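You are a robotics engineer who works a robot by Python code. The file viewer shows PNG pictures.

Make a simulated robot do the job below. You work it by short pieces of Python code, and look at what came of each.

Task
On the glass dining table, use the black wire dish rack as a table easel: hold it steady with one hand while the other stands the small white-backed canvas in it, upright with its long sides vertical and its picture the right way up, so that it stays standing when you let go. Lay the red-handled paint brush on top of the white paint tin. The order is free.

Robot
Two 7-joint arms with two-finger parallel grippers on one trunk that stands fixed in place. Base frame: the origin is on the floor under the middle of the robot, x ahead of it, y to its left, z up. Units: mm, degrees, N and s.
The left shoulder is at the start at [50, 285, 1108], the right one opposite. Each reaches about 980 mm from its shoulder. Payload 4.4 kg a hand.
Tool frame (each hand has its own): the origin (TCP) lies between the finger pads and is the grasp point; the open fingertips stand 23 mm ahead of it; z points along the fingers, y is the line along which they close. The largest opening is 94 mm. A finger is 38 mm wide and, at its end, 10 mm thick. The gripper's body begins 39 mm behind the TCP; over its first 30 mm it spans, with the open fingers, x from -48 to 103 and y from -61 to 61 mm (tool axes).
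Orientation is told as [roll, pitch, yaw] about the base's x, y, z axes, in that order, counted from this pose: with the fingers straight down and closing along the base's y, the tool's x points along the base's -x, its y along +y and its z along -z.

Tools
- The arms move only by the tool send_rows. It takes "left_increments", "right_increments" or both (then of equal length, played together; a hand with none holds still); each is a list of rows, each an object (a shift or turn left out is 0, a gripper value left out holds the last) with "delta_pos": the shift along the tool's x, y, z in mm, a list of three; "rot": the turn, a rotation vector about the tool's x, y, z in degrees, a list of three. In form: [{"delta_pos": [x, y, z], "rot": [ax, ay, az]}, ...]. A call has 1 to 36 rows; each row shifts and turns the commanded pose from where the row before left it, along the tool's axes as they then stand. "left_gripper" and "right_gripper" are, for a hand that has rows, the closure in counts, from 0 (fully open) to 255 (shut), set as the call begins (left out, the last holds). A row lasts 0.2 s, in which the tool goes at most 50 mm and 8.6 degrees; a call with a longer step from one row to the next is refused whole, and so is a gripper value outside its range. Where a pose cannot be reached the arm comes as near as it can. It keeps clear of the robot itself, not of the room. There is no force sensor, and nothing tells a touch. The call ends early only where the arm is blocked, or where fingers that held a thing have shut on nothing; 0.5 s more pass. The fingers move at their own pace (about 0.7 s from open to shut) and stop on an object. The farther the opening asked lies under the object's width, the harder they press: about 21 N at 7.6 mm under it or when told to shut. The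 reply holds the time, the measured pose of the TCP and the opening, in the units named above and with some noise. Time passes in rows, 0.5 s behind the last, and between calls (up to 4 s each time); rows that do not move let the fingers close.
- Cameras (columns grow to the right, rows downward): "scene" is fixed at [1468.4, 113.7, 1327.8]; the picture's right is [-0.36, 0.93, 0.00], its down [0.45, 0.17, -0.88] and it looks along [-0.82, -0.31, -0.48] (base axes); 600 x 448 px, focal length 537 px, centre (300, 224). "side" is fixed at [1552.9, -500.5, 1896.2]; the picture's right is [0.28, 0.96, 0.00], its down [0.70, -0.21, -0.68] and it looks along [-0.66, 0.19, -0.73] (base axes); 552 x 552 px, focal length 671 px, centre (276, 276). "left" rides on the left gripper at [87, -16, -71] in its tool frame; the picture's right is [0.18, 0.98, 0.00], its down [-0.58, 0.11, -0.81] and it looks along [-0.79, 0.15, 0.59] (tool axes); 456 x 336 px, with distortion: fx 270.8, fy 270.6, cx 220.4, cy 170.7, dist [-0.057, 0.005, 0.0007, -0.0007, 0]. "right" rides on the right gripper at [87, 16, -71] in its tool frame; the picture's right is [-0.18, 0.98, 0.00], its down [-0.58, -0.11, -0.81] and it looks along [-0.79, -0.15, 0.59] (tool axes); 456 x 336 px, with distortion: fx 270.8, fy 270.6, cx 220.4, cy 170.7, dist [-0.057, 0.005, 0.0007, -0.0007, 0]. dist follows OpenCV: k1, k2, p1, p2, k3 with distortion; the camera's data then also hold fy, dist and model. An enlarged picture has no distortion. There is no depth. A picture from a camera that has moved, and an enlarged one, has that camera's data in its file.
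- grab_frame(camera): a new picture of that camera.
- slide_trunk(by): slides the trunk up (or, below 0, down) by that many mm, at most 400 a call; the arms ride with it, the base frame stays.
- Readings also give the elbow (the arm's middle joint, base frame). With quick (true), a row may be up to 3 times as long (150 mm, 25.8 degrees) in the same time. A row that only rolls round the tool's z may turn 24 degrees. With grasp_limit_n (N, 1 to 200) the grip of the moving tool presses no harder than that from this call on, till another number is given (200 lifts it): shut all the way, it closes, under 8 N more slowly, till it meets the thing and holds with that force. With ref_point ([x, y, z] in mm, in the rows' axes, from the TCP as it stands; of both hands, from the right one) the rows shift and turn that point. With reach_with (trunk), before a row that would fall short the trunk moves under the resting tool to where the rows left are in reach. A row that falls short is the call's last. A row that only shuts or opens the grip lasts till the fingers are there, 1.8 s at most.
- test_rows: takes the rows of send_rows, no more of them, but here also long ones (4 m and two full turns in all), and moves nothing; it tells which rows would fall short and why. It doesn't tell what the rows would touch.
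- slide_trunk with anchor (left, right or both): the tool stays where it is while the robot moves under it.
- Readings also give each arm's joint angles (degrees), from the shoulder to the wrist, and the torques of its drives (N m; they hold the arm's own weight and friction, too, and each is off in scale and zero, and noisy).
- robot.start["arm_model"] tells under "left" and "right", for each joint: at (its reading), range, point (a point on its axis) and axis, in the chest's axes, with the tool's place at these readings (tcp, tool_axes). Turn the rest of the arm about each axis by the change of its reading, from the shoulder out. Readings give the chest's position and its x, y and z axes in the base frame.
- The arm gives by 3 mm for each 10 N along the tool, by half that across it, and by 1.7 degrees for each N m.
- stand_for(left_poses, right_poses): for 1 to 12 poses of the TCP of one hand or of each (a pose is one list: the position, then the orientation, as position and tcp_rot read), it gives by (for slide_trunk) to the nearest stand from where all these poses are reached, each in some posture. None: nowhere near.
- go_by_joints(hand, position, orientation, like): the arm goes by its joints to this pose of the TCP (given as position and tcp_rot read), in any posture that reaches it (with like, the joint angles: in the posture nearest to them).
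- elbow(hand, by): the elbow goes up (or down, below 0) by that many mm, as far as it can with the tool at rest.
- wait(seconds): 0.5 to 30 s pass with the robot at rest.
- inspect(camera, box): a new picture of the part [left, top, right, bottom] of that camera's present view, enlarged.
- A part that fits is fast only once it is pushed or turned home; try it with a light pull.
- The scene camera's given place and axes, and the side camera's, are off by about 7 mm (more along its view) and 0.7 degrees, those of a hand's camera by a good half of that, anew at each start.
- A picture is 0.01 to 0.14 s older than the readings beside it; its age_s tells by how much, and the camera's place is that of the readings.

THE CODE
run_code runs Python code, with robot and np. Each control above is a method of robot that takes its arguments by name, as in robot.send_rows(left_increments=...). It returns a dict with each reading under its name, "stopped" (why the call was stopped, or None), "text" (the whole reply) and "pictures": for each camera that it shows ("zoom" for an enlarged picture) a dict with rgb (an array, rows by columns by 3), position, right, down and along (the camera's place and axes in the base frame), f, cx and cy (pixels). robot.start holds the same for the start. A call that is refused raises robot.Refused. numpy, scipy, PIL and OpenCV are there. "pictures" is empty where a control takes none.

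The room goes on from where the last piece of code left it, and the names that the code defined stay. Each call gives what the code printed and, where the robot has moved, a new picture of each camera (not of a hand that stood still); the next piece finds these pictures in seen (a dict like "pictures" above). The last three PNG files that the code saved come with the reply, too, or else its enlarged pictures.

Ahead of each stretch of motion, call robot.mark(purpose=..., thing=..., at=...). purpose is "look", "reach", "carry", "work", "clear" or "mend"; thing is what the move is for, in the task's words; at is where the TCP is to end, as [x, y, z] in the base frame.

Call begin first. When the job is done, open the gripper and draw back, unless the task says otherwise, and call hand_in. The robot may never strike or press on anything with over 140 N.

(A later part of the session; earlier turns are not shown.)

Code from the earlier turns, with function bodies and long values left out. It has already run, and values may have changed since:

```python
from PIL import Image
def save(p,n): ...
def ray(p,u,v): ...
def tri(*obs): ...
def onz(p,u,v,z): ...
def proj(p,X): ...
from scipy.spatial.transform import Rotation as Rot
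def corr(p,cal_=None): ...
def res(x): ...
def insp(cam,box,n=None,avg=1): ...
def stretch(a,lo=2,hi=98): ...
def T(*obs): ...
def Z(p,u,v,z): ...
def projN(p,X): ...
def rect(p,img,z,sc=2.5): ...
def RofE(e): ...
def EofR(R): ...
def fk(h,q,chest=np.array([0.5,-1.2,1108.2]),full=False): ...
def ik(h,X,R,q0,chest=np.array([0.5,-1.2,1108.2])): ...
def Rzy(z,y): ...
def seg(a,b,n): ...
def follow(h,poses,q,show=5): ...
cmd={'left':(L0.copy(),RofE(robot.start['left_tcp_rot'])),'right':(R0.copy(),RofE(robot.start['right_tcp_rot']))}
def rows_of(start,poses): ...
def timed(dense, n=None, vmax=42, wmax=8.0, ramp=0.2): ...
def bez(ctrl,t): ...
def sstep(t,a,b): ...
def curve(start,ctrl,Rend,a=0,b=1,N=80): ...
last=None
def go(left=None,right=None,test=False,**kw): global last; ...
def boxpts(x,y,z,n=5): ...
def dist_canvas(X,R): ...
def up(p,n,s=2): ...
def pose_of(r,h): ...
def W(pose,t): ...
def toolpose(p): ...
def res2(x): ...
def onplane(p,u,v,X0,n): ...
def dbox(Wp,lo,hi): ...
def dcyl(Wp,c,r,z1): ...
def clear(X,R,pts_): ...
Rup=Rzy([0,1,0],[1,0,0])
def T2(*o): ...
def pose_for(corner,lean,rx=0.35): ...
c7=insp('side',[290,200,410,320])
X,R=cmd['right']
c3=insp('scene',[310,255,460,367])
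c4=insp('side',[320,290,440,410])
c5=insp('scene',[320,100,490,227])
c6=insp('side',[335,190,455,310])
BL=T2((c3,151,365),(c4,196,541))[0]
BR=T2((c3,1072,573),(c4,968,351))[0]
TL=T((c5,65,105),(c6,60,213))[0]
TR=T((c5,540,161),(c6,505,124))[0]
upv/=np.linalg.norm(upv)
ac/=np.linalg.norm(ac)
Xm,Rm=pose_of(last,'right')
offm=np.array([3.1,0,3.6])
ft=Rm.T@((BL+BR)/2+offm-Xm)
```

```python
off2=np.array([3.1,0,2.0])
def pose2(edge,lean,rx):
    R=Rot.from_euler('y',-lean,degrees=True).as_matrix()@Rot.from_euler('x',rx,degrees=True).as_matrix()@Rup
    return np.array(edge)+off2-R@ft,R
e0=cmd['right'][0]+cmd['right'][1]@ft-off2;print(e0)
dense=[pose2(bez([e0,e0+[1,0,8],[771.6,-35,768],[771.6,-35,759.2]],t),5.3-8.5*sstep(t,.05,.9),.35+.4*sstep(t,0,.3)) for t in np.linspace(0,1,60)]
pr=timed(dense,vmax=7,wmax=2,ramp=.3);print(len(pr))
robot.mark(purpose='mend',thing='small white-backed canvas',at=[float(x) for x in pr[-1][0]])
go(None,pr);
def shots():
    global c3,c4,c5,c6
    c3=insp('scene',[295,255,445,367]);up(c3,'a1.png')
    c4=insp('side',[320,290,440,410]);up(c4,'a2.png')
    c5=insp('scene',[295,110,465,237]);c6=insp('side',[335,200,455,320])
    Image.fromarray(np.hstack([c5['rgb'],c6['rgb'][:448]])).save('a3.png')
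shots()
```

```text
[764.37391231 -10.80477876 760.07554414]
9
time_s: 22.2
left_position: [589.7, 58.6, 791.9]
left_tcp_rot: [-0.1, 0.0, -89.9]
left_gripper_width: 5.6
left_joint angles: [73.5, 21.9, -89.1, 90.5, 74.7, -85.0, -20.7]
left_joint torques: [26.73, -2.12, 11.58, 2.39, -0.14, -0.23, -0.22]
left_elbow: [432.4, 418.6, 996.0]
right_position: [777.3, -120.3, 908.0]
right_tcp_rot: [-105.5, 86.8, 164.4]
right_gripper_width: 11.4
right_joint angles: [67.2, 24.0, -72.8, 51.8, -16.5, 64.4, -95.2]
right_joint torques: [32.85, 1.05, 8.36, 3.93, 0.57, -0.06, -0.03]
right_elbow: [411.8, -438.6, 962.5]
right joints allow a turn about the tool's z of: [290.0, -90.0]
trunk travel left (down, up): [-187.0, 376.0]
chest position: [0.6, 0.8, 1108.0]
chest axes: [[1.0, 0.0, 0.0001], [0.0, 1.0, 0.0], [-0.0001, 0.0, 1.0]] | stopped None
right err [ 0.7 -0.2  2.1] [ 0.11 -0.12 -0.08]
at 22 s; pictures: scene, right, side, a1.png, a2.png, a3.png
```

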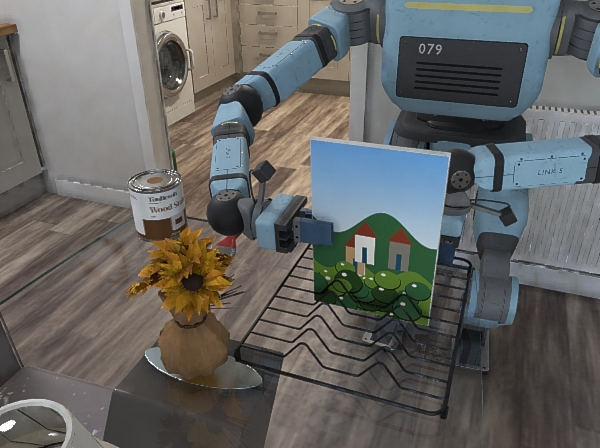

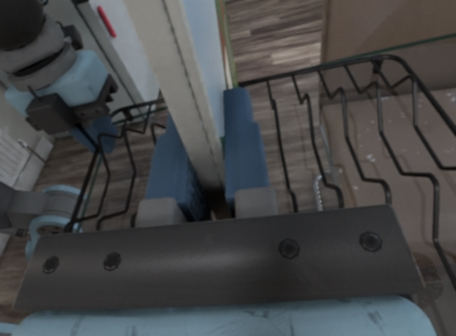

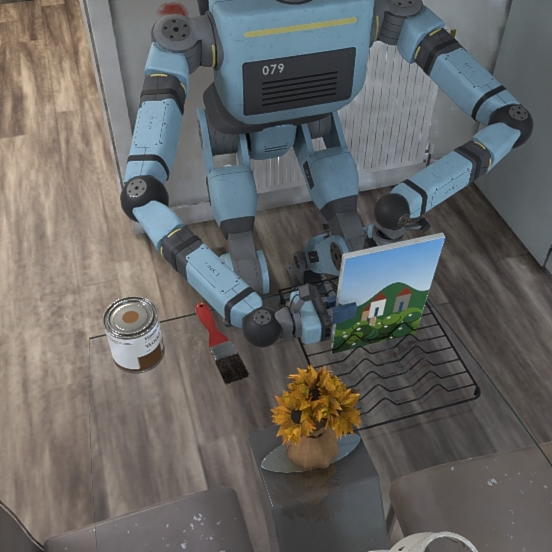

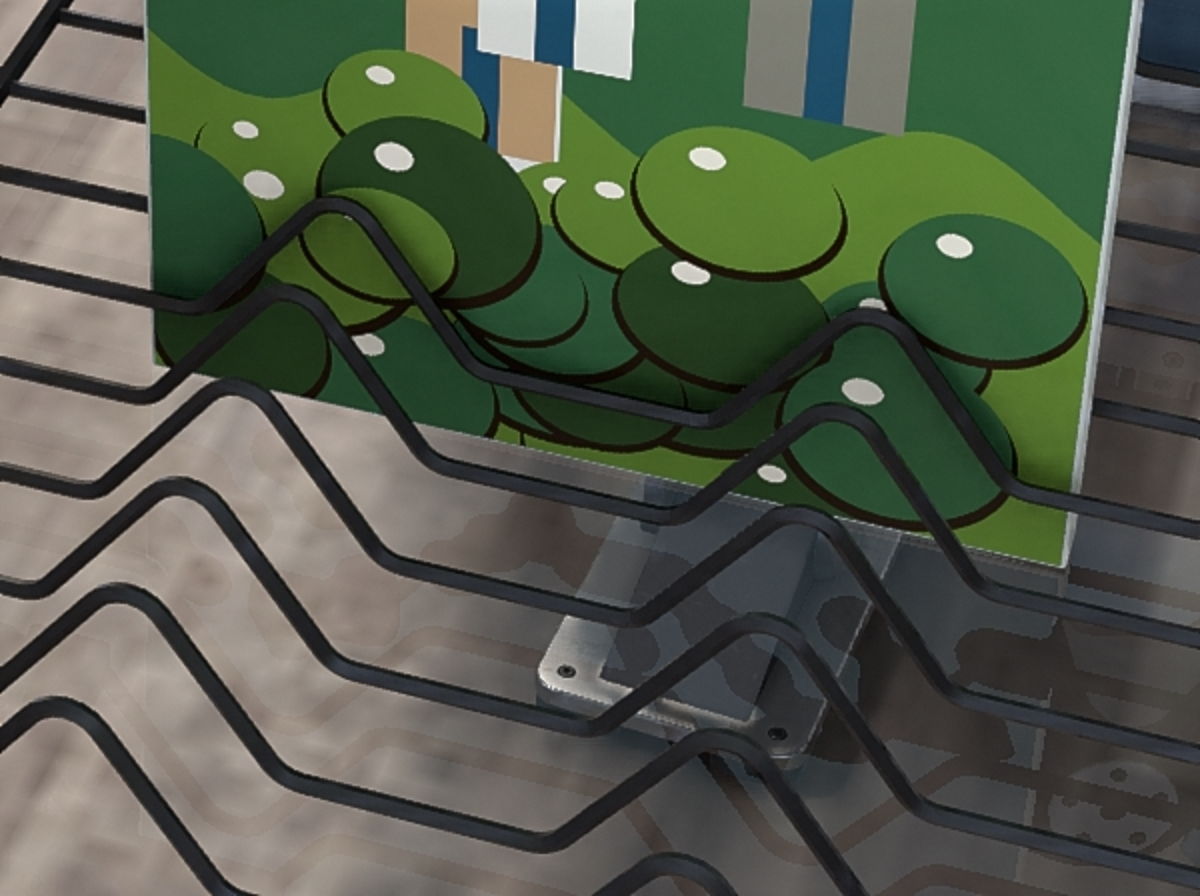

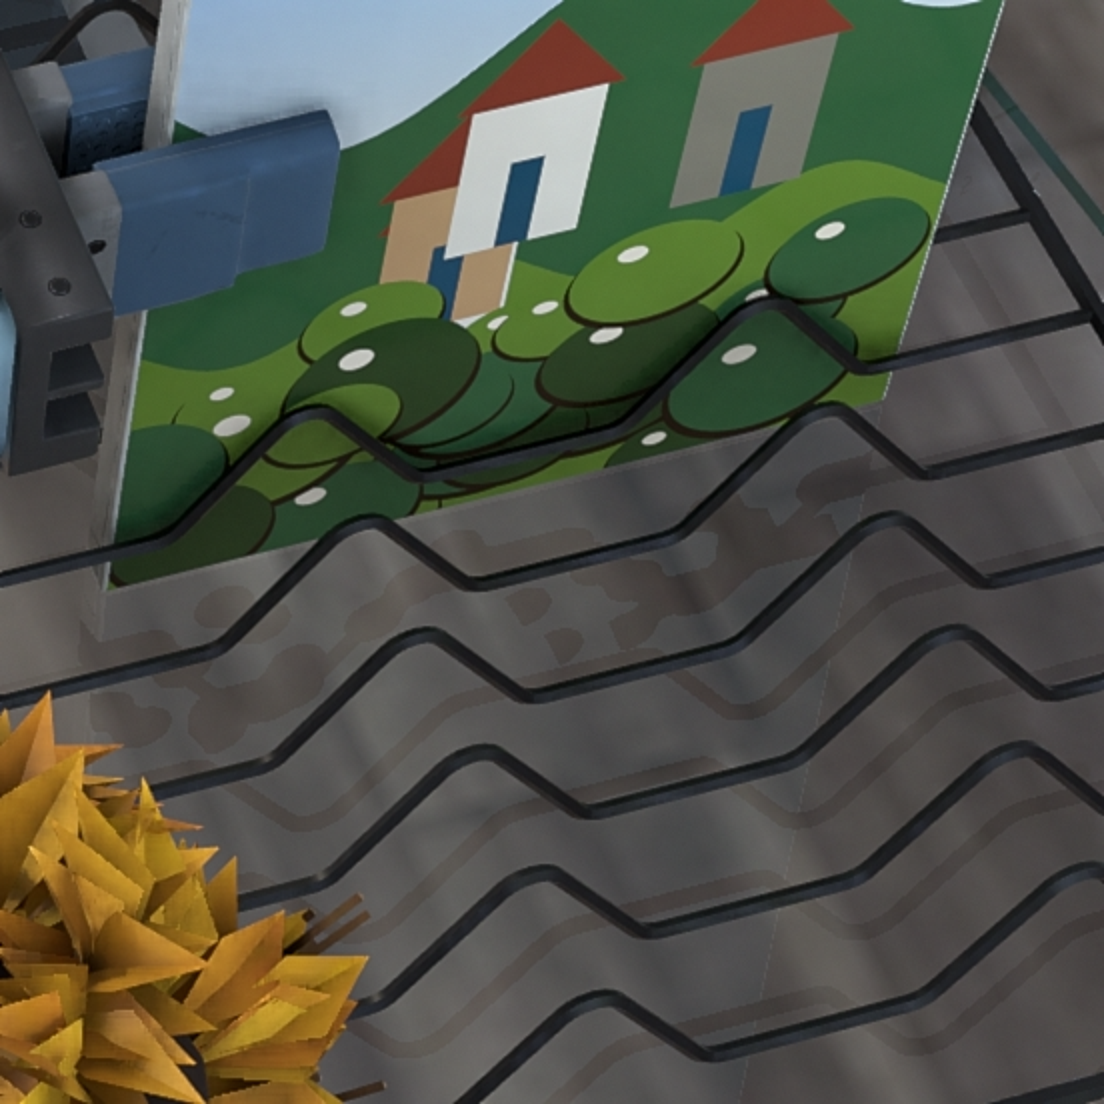

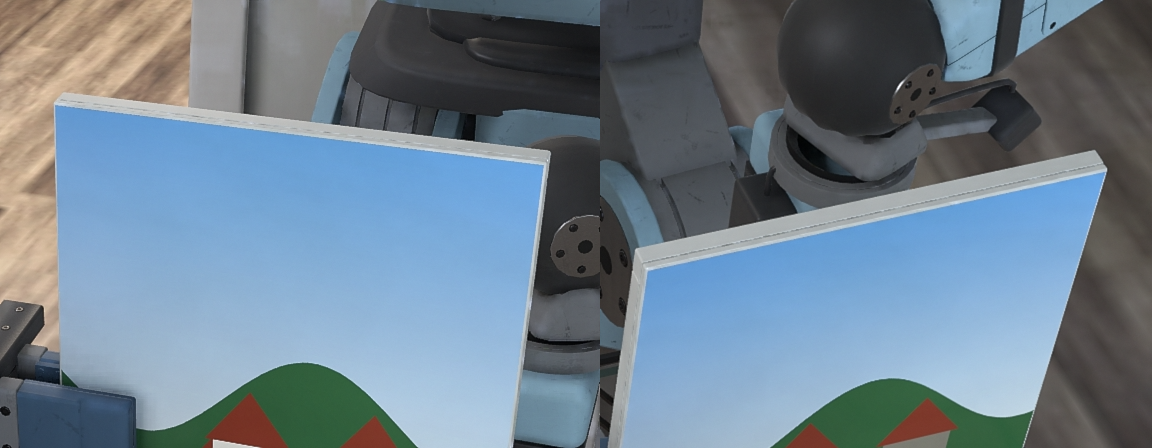

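```python
def report(BL,BR,TL,TR):
    print(BL,BR,TL,TR);upv=(TL+TR-BL-BR);upv/=np.linalg.norm(upv);print('lean',np.degrees(np.arctan2(upv[0],upv[2])).round(2),'side',np.degrees(np.arctan2(upv[1],upv[2])).round(2))
report(T2((c3,154,363),(c4,107,591))[0],T2((c3,1063,568),(c4,885,399))[0],T((c5,56,105),(c6,47,270))[0],T((c5,544,165),(c6,505,170))[0])
for a,b in(((263,184),(233,425)),((393,157),(357,359)),((690,272),(604,335)),((862,391),(738,353)),((954,246),(829,231)),((771,474),(653,438))):print('dot',T2((c3,*a),(c4,*b)))
print('wire6',[Z(c4,u/2,v/2,780.6) for u,v in((20,577),(470,467),(930,356))])
d2=insp('left',[396,160,456,235],avg=2);Image.fromarray(stretch(d2['rgbf'],2,95)).save('a1.png')
k6=insp('right',[205,40,305,114]);up(k6,'a2.png')
```

```text
[ 772.1 -131.9  759.6] [771.6  61.2 759.7] [ 785.5 -132.5 1054.4] [ 784.9   60.6 1054.7]
lean 2.59 side -0.12
dot (array([ 774.6, -107.1,  814. ]), [0.4, 0.4])
dot (array([775.1, -79.4, 827.8]), [0.3, 0.3])
dot (array([773.7, -17.9, 813.6]), [0.6, 0.6])
dot (array([772.8,  18.3, 793.2]), [0.4, 0.4])
dot (array([775. ,  33.2, 833.8]), [0.5, 0.5])
dot (array([771.6,   1.5, 766.7]), [0.3, 0.3])
wire6 [array([ 777.8, -156.3,  780.6]), array([777.5, -48.1, 780.6]), array([777.6,  66. , 780.6])]
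at 22 s; pictures: a1.png, a2.png
```

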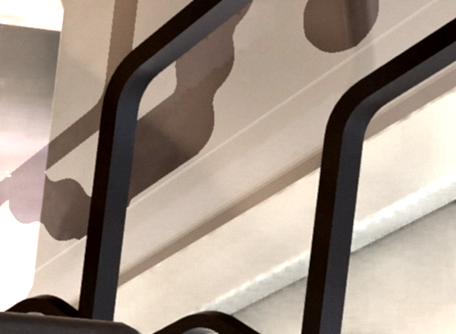

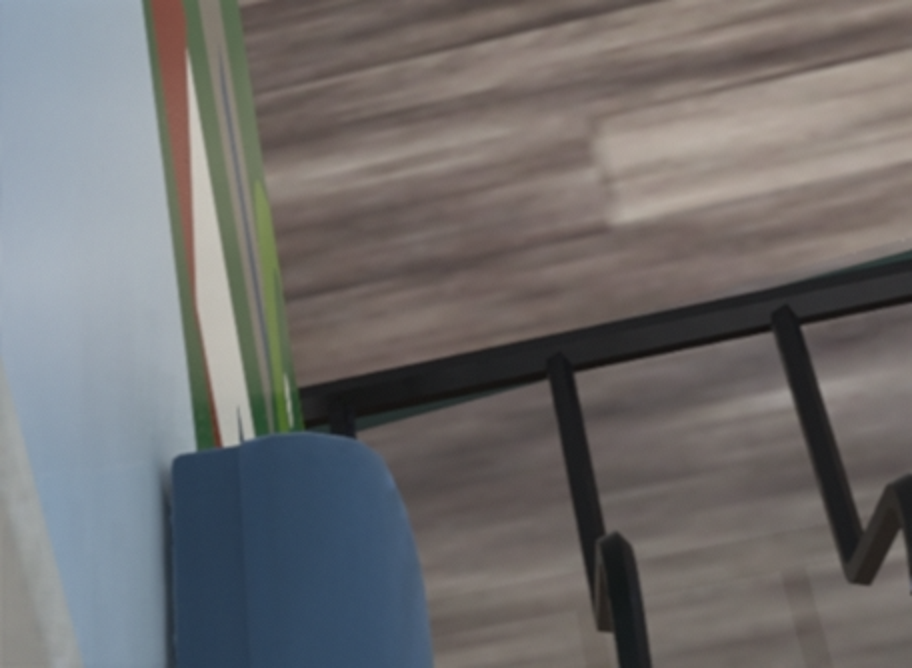

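```python
X,R=cmd['right']
robot.mark(purpose='clear',thing='small white-backed canvas',at=[float(x) for x in X])
go(None,[(X,R)],right_gripper=170);
shots()
```

```text
time_s: 23.0
left_position: [589.6, 58.6, 791.9]
left_tcp_rot: [-0.1, 0.0, -89.9]
left_gripper_width: 5.6
left_joint angles: [73.5, 21.9, -89.1, 90.5, 74.7, -85.0, -20.7]
left_joint torques: [27.77, -2.31, 11.83, 2.71, -0.19, -0.26, -0.25]
left_elbow: [432.4, 418.6, 996.0]
right_position: [777.5, -120.3, 905.8]
right_tcp_rot: [-104.7, 86.7, 165.3]
right_gripper_width: 31.4
right_joint angles: [67.1, 24.0, -72.8, 51.8, -16.5, 64.4, -95.3]
right_joint torques: [33.65, 0.97, 9.61, 4.33, 0.83, 0.1, -0.04]
right_elbow: [410.9, -436.5, 962.7]
right joints allow a turn about the tool's z of: [290.0, -90.0]
trunk travel left (down, up): [-187.0, 376.0]
chest position: [0.7, 0.8, 1108.0]
chest axes: [[1.0, 0.0, 0.0], [0.0, 1.0, 0.0], [0.0, 0.0, 1.0]] | stopped None
right err [ 0.9 -0.2 -0.1] [ 0.09 -0.01  0.02]
at 23 s; pictures: scene, right, side, a1.png, a2.png, a3.png
```

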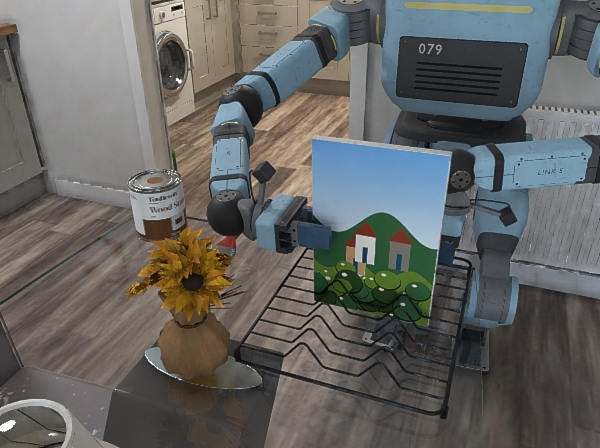

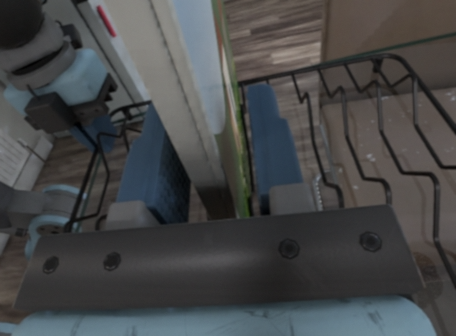

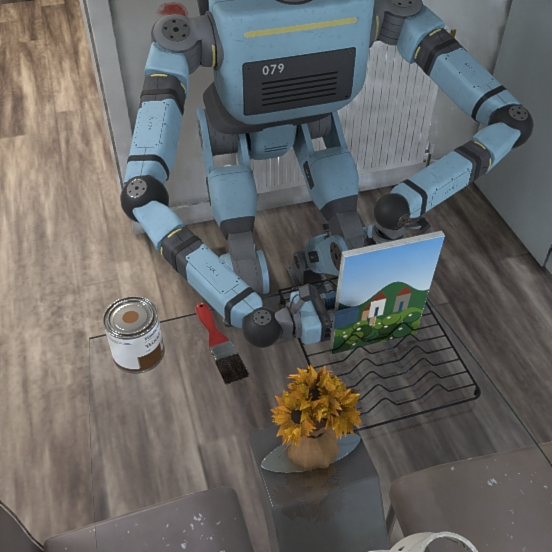

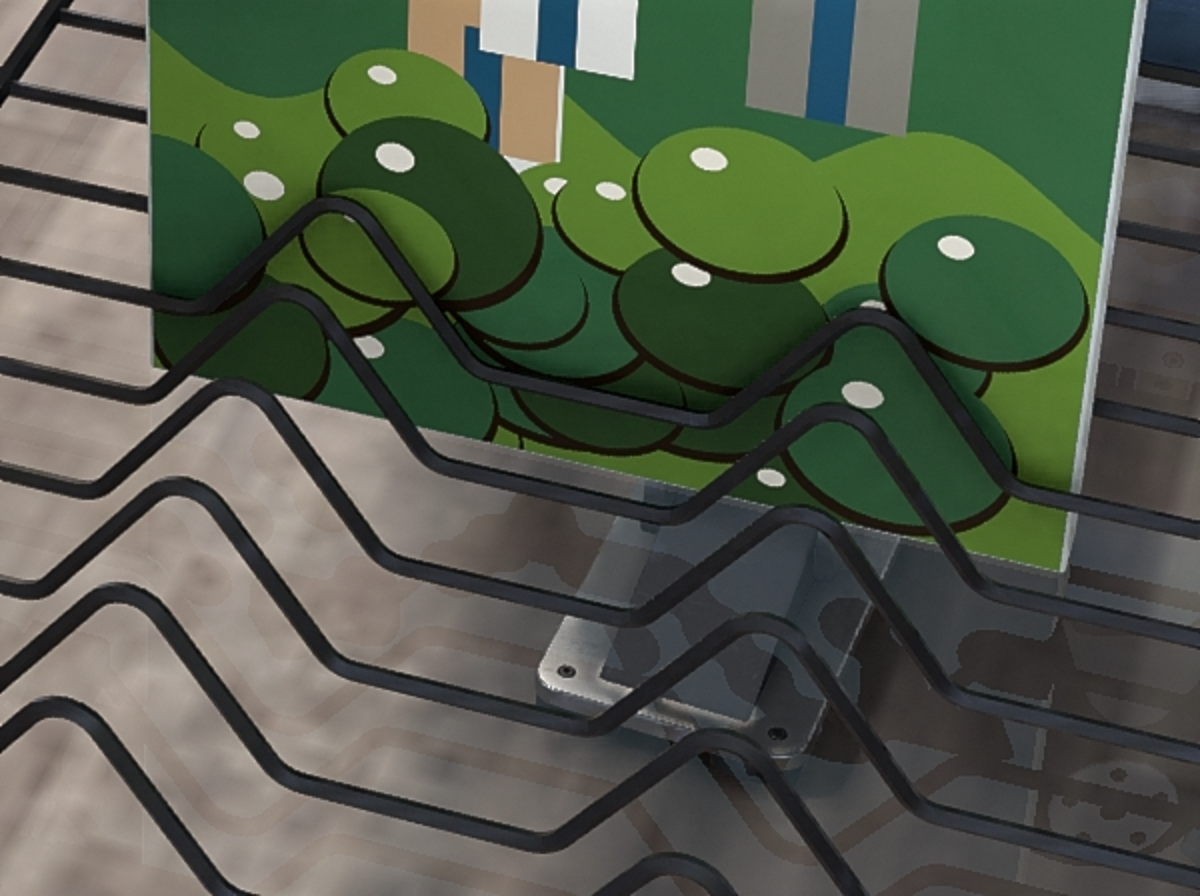

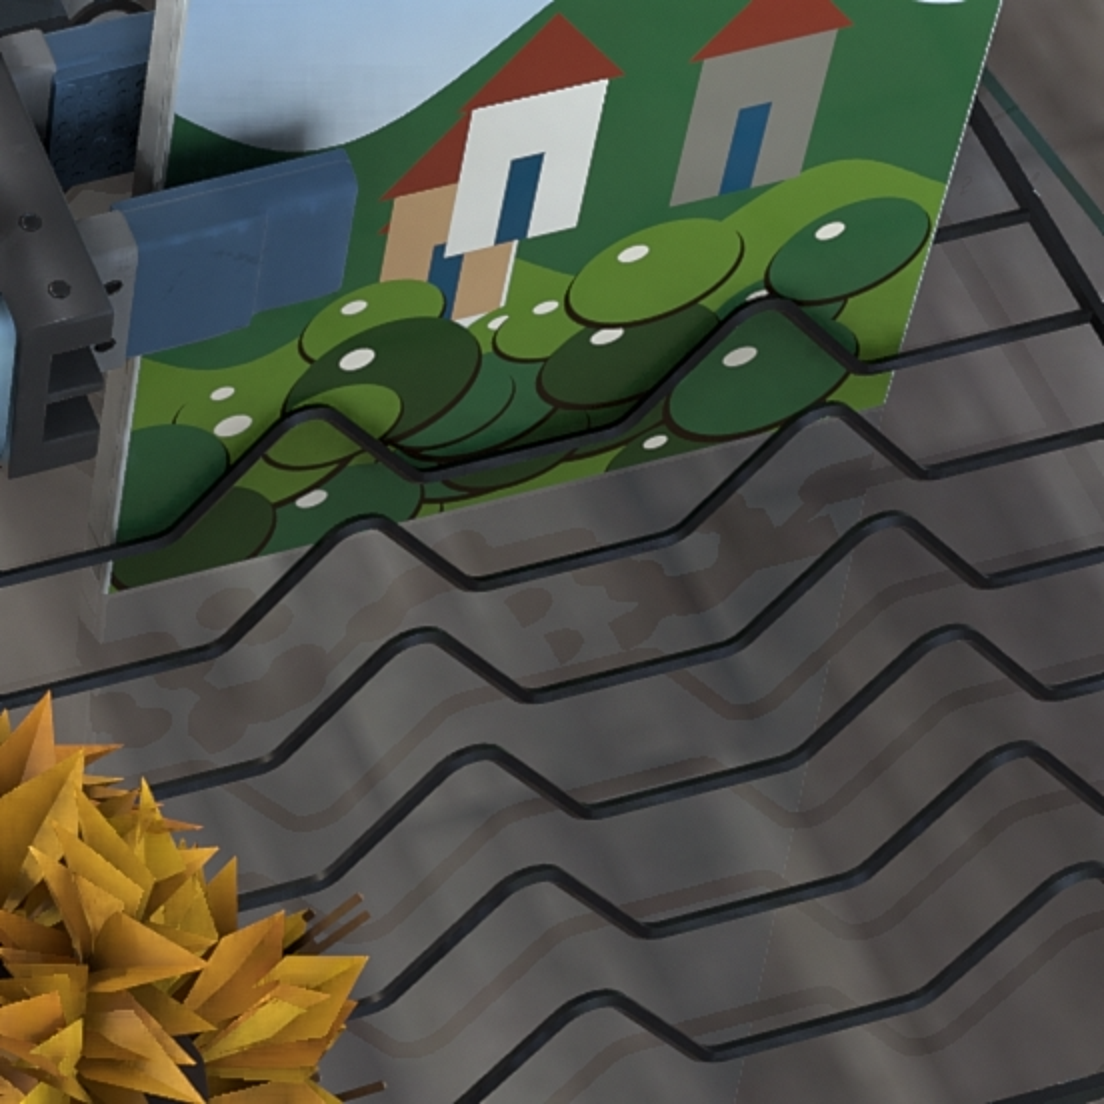

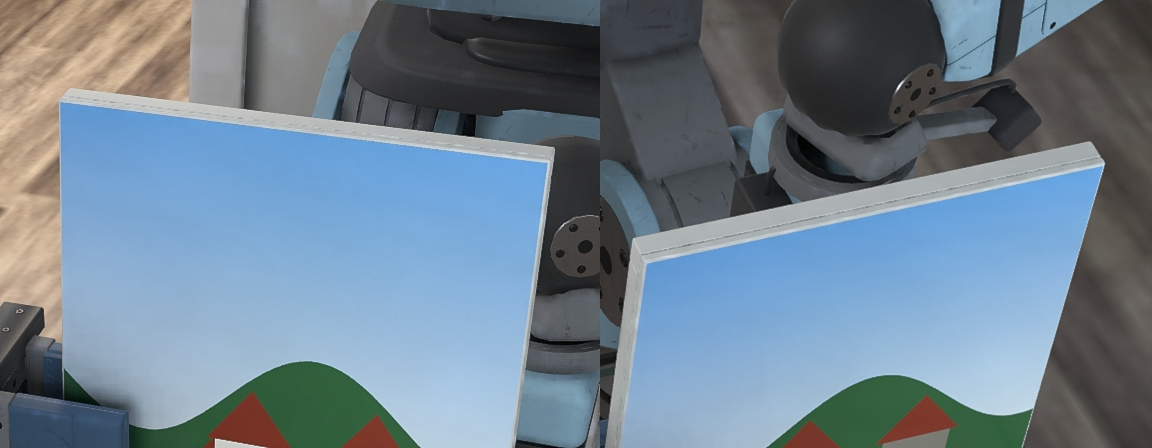

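```python
old=(c3,c4,c5,c6)
shots()
print([np.abs(a['rgbf']-b['rgbf']).mean().round(2) for a,b in zip(old,(c3,c4,c5,c6))])
d2=insp('left',[396,160,456,235],avg=2);Image.fromarray(stretch(d2['rgbf'],2,95)).save('a1.png')
k6=insp('right',[100,0,380,206]);up(k6,'a2.png')
```

```text
[np.float64(0.84), np.float64(0.82), np.float64(0.85), np.float64(0.82)]
at 23 s; pictures: a3.png, a1.png, a2.png
```

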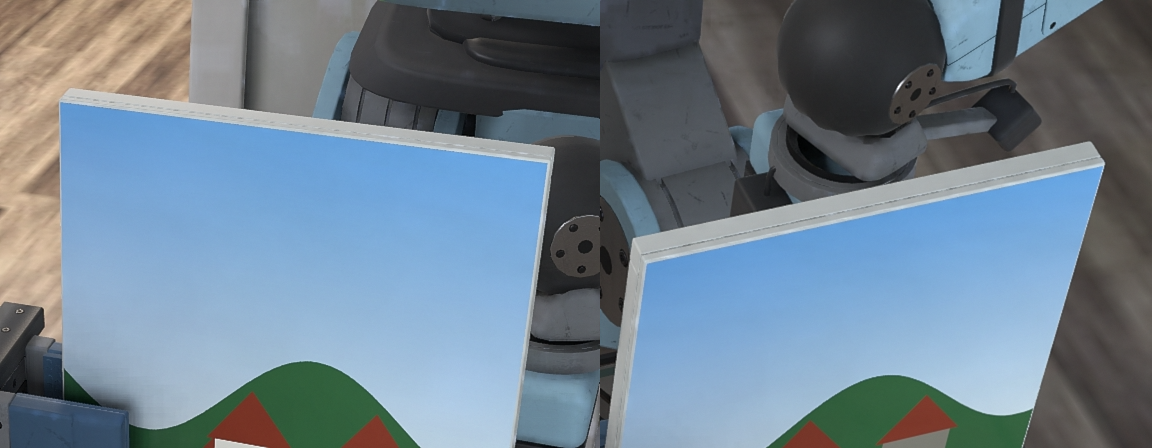

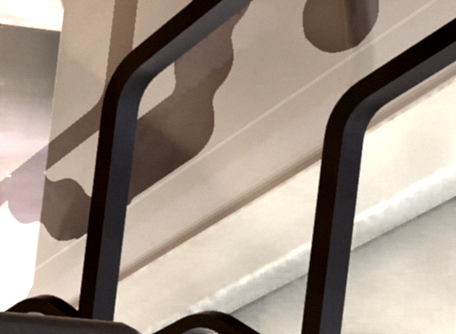

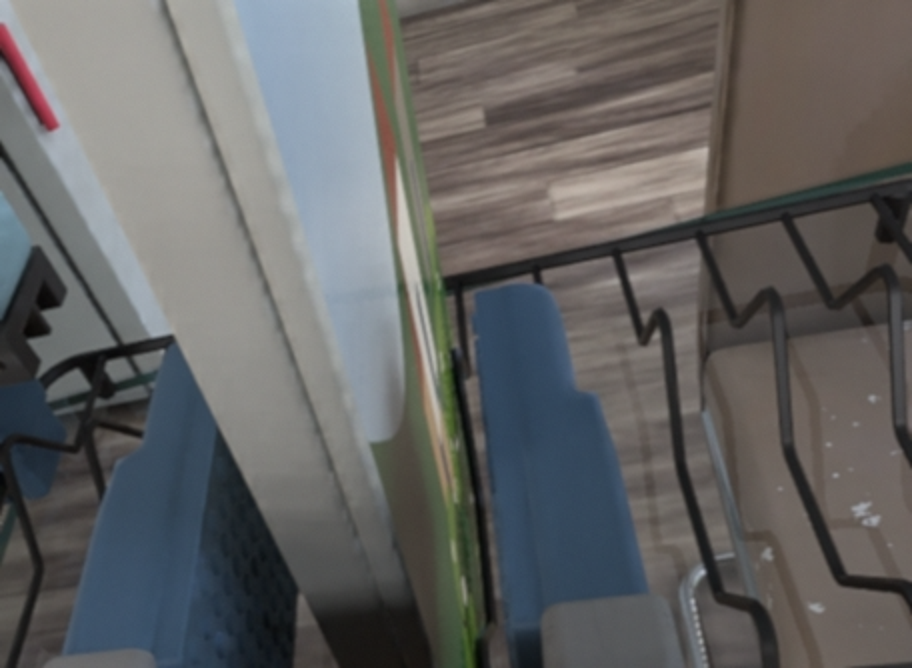

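```python
old=(c3,c4,c5,c6)
r=robot.wait(seconds=1.0);print(r['time_s'])
shots()
print([np.abs(a['rgbf']-b['rgbf']).mean().round(2) for a,b in zip(old,(c3,c4,c5,c6))])
t1=insp('scene',[105,160,225,250]);up(t1,'a1.png')
t2=insp('side',[90,285,182,377]);up(t2,'a2.png')
```

```text
24.0
[np.float64(1.33), np.float64(1.53), np.float64(2.25), np.float64(3.01)]
at 24 s; pictures: scene, side, a3.png, a1.png, a2.png
```

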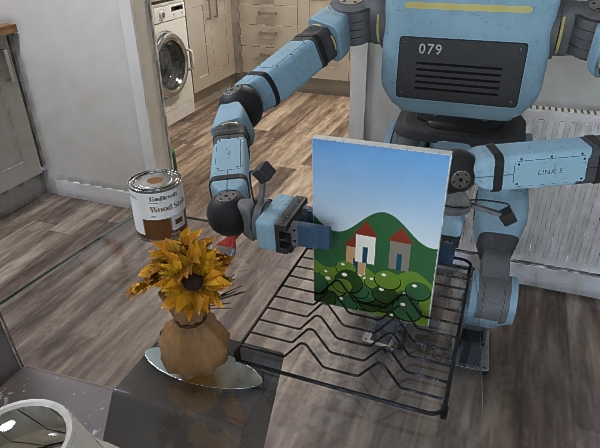

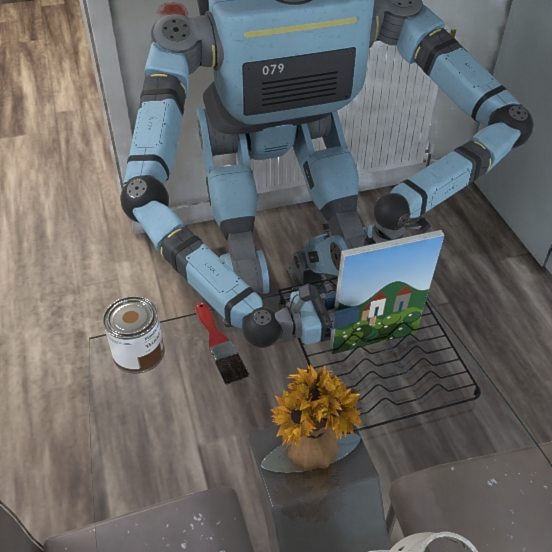

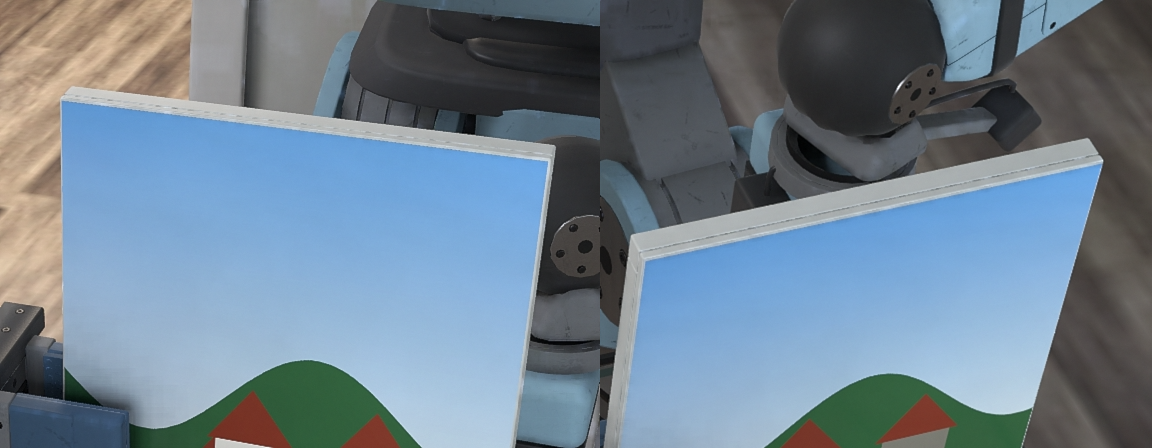

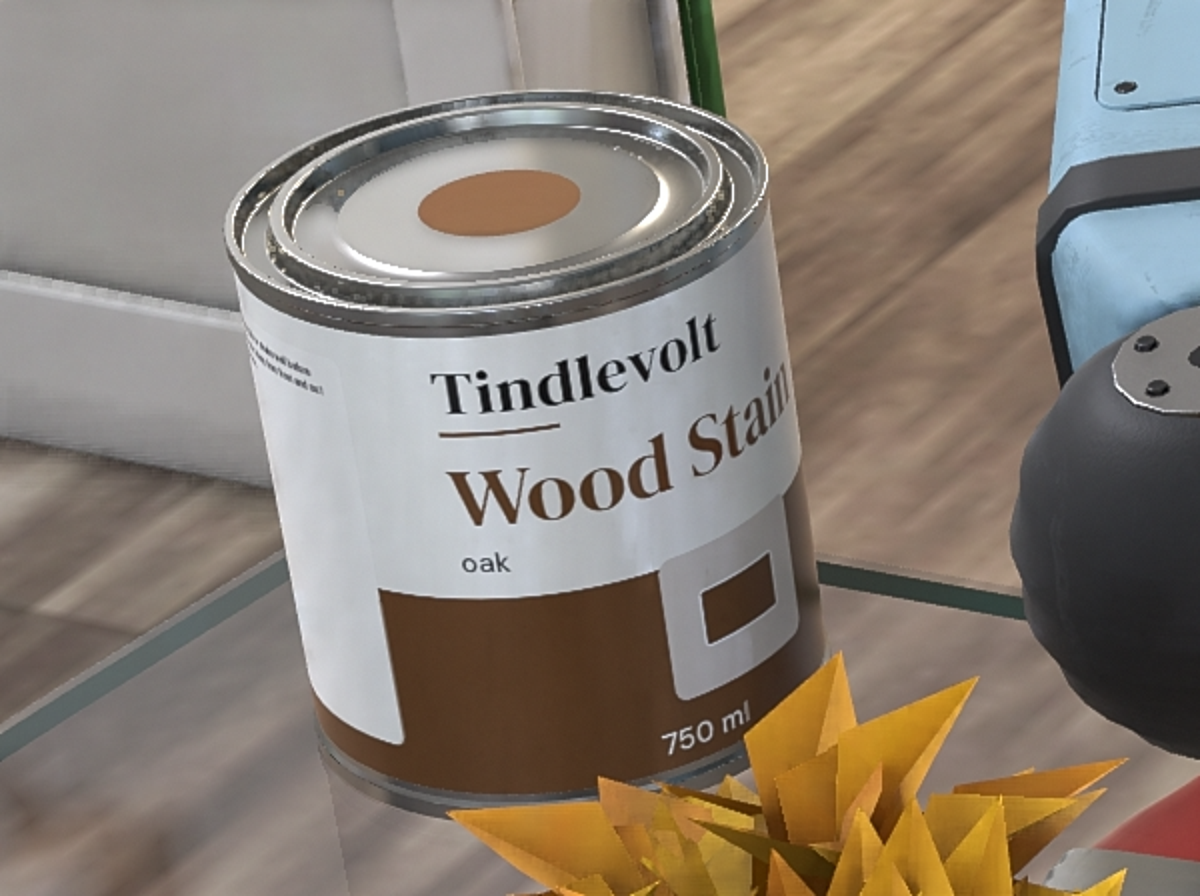

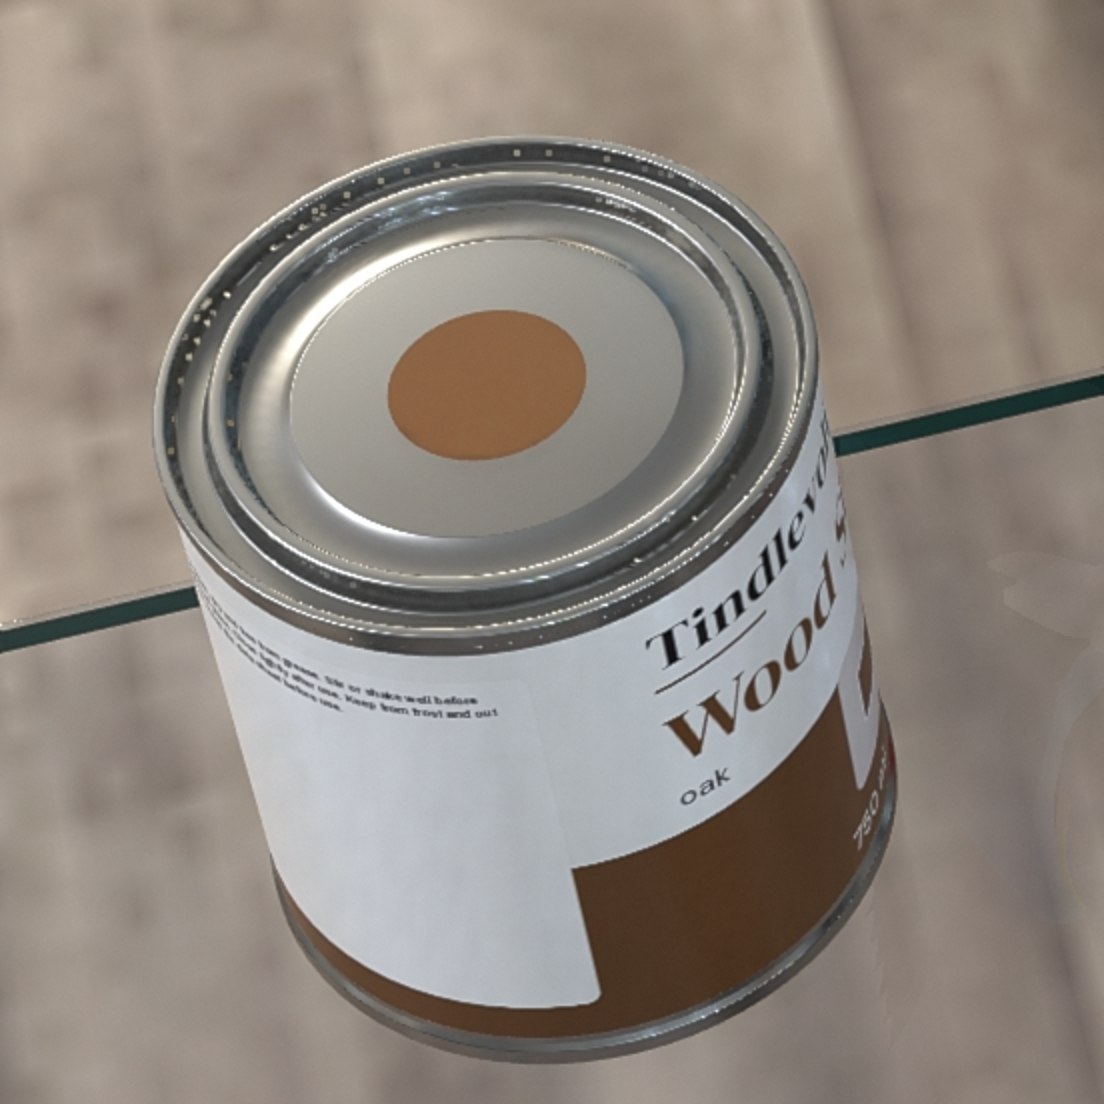

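```python
def topx():
    p=insp('side',[335,200,455,320]);a=p['rgbf'];out=[]
    for u in(100,270,450):
        col=(a[:,u,2]-a[:,u,0]>70)&(a[:,u,2]-a[:,u,1]>30);v=np.argmax(col)
        out.append(Z(p,u,v-.5,1054.6)[0])
    return out
print(topx())
for i in range(4):
    r=robot.wait(seconds=0.5);print(r['time_s'],topx())
d2=insp('left',[396,160,456,235],avg=2);Image.fromarray(stretch(d2['rgbf'],2,95)).save('a1.png')
k6=insp('right',[100,0,380,206]);up(k6,'a2.png')
```

```text
[np.float64(781.7), np.float64(781.2), np.float64(781.4)]
24.5 [np.float64(781.7), np.float64(781.8), np.float64(781.4)]
25.0 [np.float64(781.7), np.float64(781.8), np.float64(781.4)]
25.5 [np.float64(781.7), np.float64(781.8), np.float64(781.4)]
26.1 [np.float64(781.7), np.float64(781.8), np.float64(781.4)]
at 26 s; pictures: scene, side, a1.png, a2.png
```

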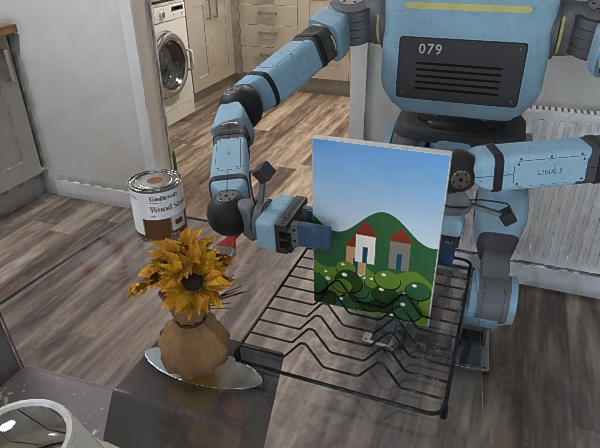

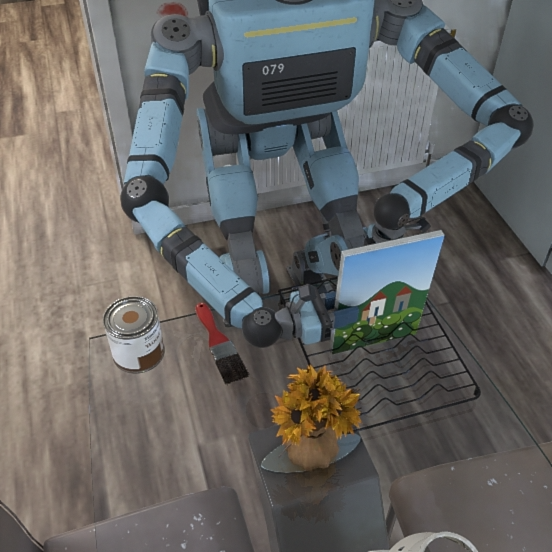

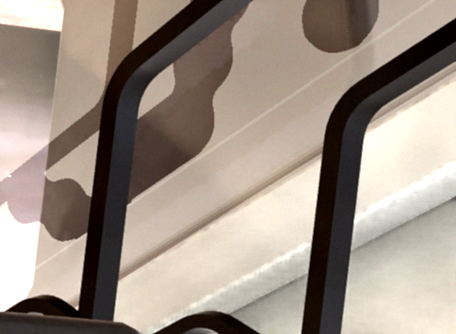

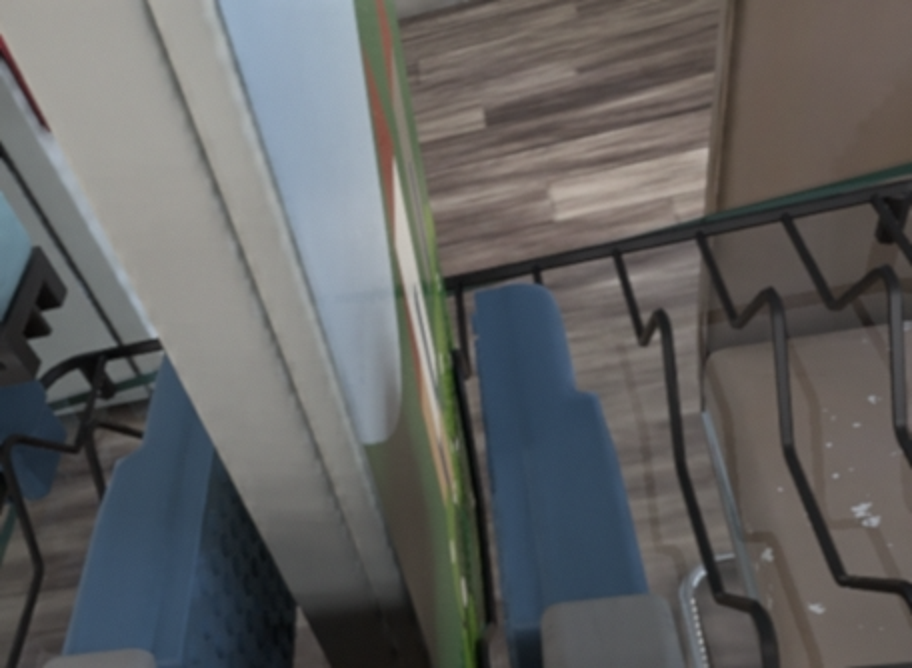

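```python
shots()
def cen(p,u,v,r=14):
    a=p['rgbf'][int(v)-r:int(v)+r,int(u)-r:int(u)+r,2];w=np.clip(a-120,0,60);yy,xx=np.mgrid[:2*r,:2*r]
    return int(u)-r+(w*xx).sum()/w.sum()+.5,int(v)-r+(w*yy).sum()/w.sum()+.5
DOTS=(((771,478),(654,441)),((862,394),(739,356)),((690,274),(605,336)),((263,185),(233,425)),((393,157),(357,359)),((954,247),(829,231)),((381,74),(353,308)))
for a,b in DOTS:
    print([T((A,*cen(A,a[0]/2,a[1]/2)),(B,*cen(B,b[0]/2,b[1]/2,11)))[0] for A,B in((old[0],old[1]),(c3,c4))])
print(np.abs(old[0]['rgbf'][300:]-c3['rgbf'][300:]).mean())
d2=insp('left',[396,160,456,235],avg=3);d1=insp('scene',[385,295,445,340],avg=3)
for d,n in((d1,'a1.png'),(d2,'a2.png')):
    Image.fromarray(stretch(d['rgbf'],1,99.5)).resize((d['rgb'].shape[1]*2,d['rgb'].shape[0]*2),Image.BICUBIC).save(n)
k7=insp('right',[205,80,285,225],avg=3);up(k7,'a3.png',3)
```

```text
[array([772.6,   1.8, 766.4]), array([772.9,   1.7, 766.5])]
[array([773.6,  18.5, 792.8]), array([773.7,  18.5, 792.9])]
[array([774.1, -17.5, 813.3]), array([774.1, -17.5, 813.3])]
[array([ 774.2, -107.1,  813.4]), array([ 774.3, -107. ,  813.4])]
[array([774.7, -79.1, 827.3]), array([774.7, -79.1, 827.4])]
[array([774.7,  33.6, 833.4]), array([774.8,  33.6, 833.5])]
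[array([775.4, -82.2, 847.1]), array([775.3, -82.1, 847.2])]
0.882743993993994
at 26 s; pictures: a1.png, a2.png, a3.png
```

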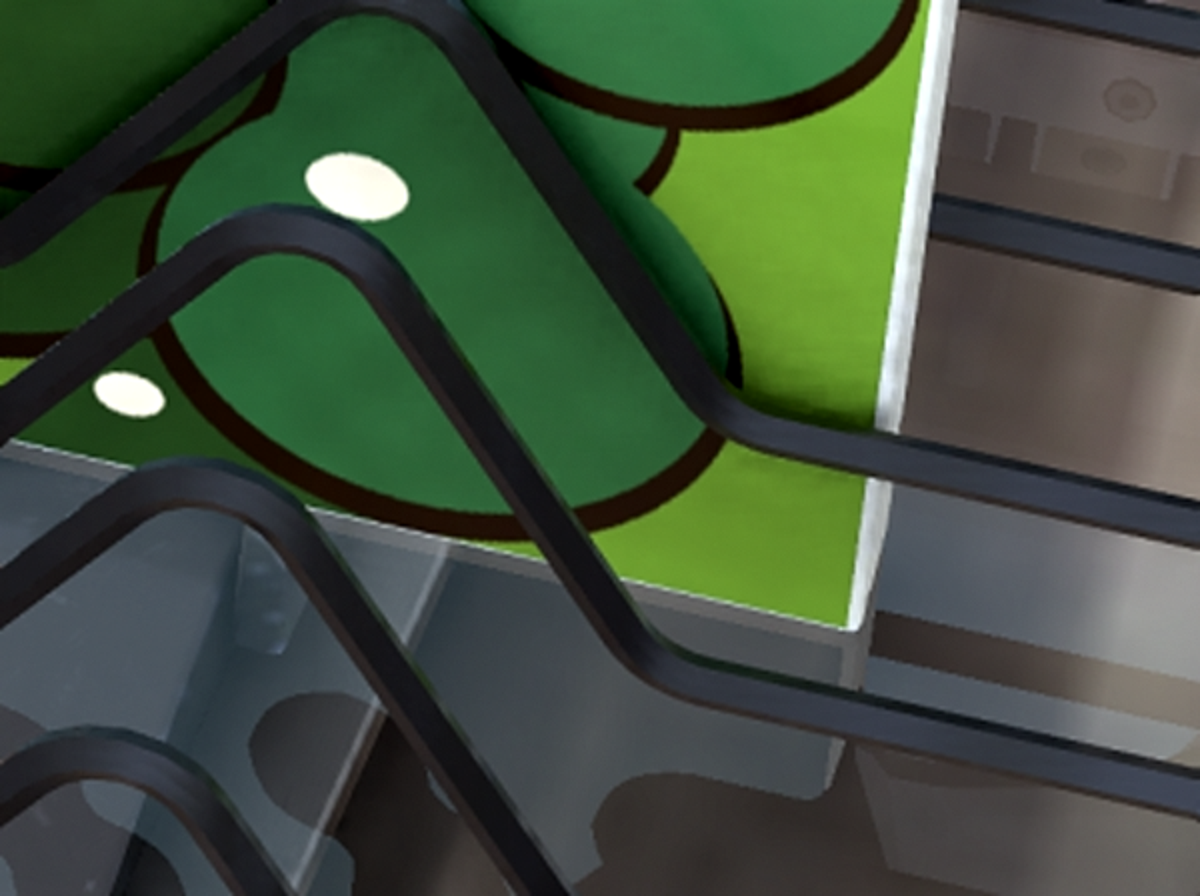

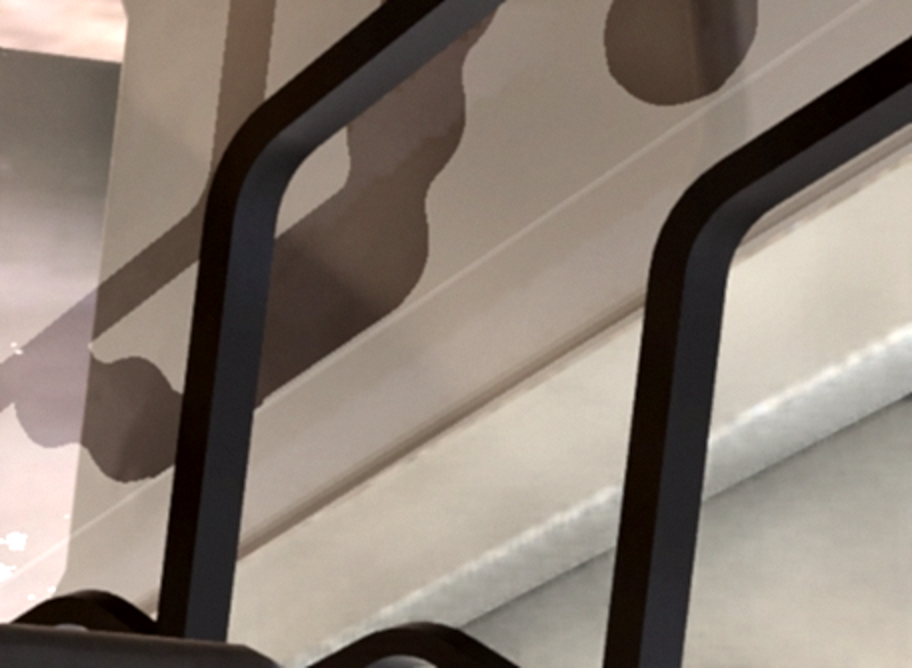

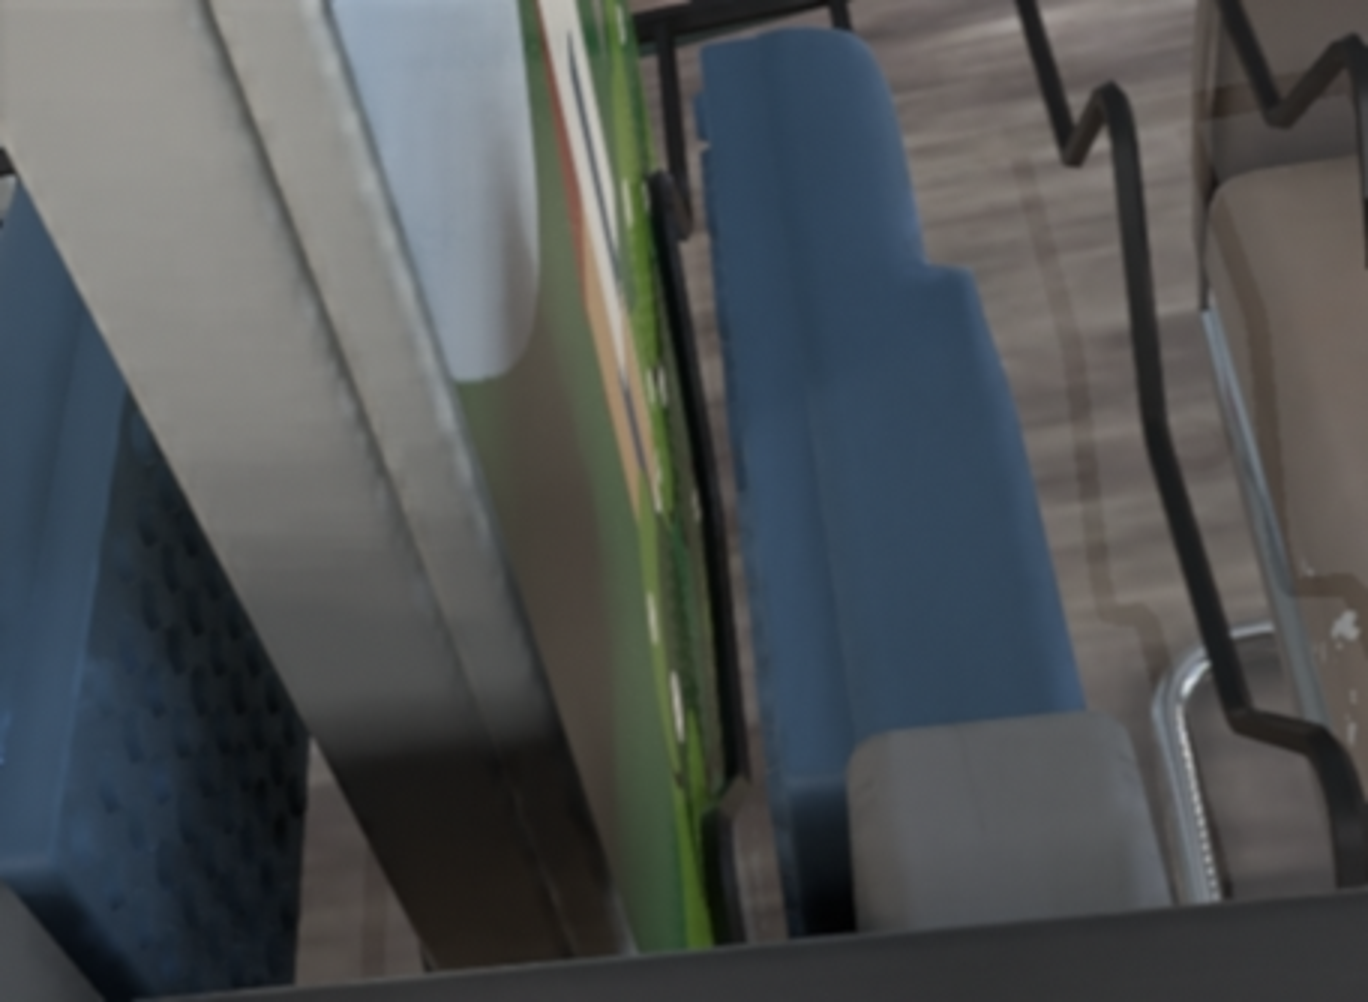

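```python
X,R=cmd['right']
robot.mark(purpose='work',thing='small white-backed canvas',at=[float(x) for x in X+[10,0,0]])
go(None,[(X+[d,0,0],R) for d in(3.5,6.5,8.7,10)]);print(topx())
X,R=cmd['right']
robot.mark(purpose='clear',thing='small white-backed canvas',at=[float(x) for x in X])
def dots():
    return [T((c3,*cen(c3,a[0]/2,a[1]/2)),(c4,*cen(c4,b[0]/2,b[1]/2,11)))[0] for a,b in DOTS]
shots();print(dots())
```

```text
time_s: 27.1
left_position: [589.8, 58.5, 791.9]
left_tcp_rot: [-0.1, 0.0, -89.9]
left_gripper_width: 5.6
left_joint angles: [73.5, 21.9, -89.1, 90.5, 74.7, -85.0, -20.7]
left_joint torques: [27.09, -1.35, 11.62, 2.92, 0.06, -0.5, -0.19]
left_elbow: [432.4, 418.6, 996.0]
right_position: [786.6, -119.6, 906.8]
right_tcp_rot: [-105.4, 86.7, 164.7]
right_gripper_width: 31.4
right_joint angles: [67.7, 22.4, -72.7, 48.4, -16.6, 66.1, -95.5]
right_joint torques: [35.08, 0.88, 8.76, 4.02, 0.79, 0.08, -0.04]
right_elbow: [418.5, -425.6, 964.6]
right joints allow a turn about the tool's z of: [290.0, -80.0]
trunk travel left (down, up): [-187.0, 376.0]
chest position: [0.7, 0.8, 1108.0]
chest axes: [[1.0, 0.0, 0.0], [0.0, 1.0, 0.0001], [0.0, -0.0001, 1.0]] | stopped None
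right err [-0.   0.5  0.9] [ 0.13 -0.02  0.12]
[np.float64(793.3), np.float64(793.0), np.float64(792.8)]
[array([770.8,   2. , 766.3]), array([772.8,  18.6, 792.7]), array([774.3, -17.3, 813.3]), array([ 774.3, -106.9,  813.2]), array([775.4, -79. , 827.3]), array([775.6,  33.8, 833.2]), array([778.1, -81.3, 848.1])]
at 27 s; pictures: scene, right, side, a1.png, a2.png, a3.png
```

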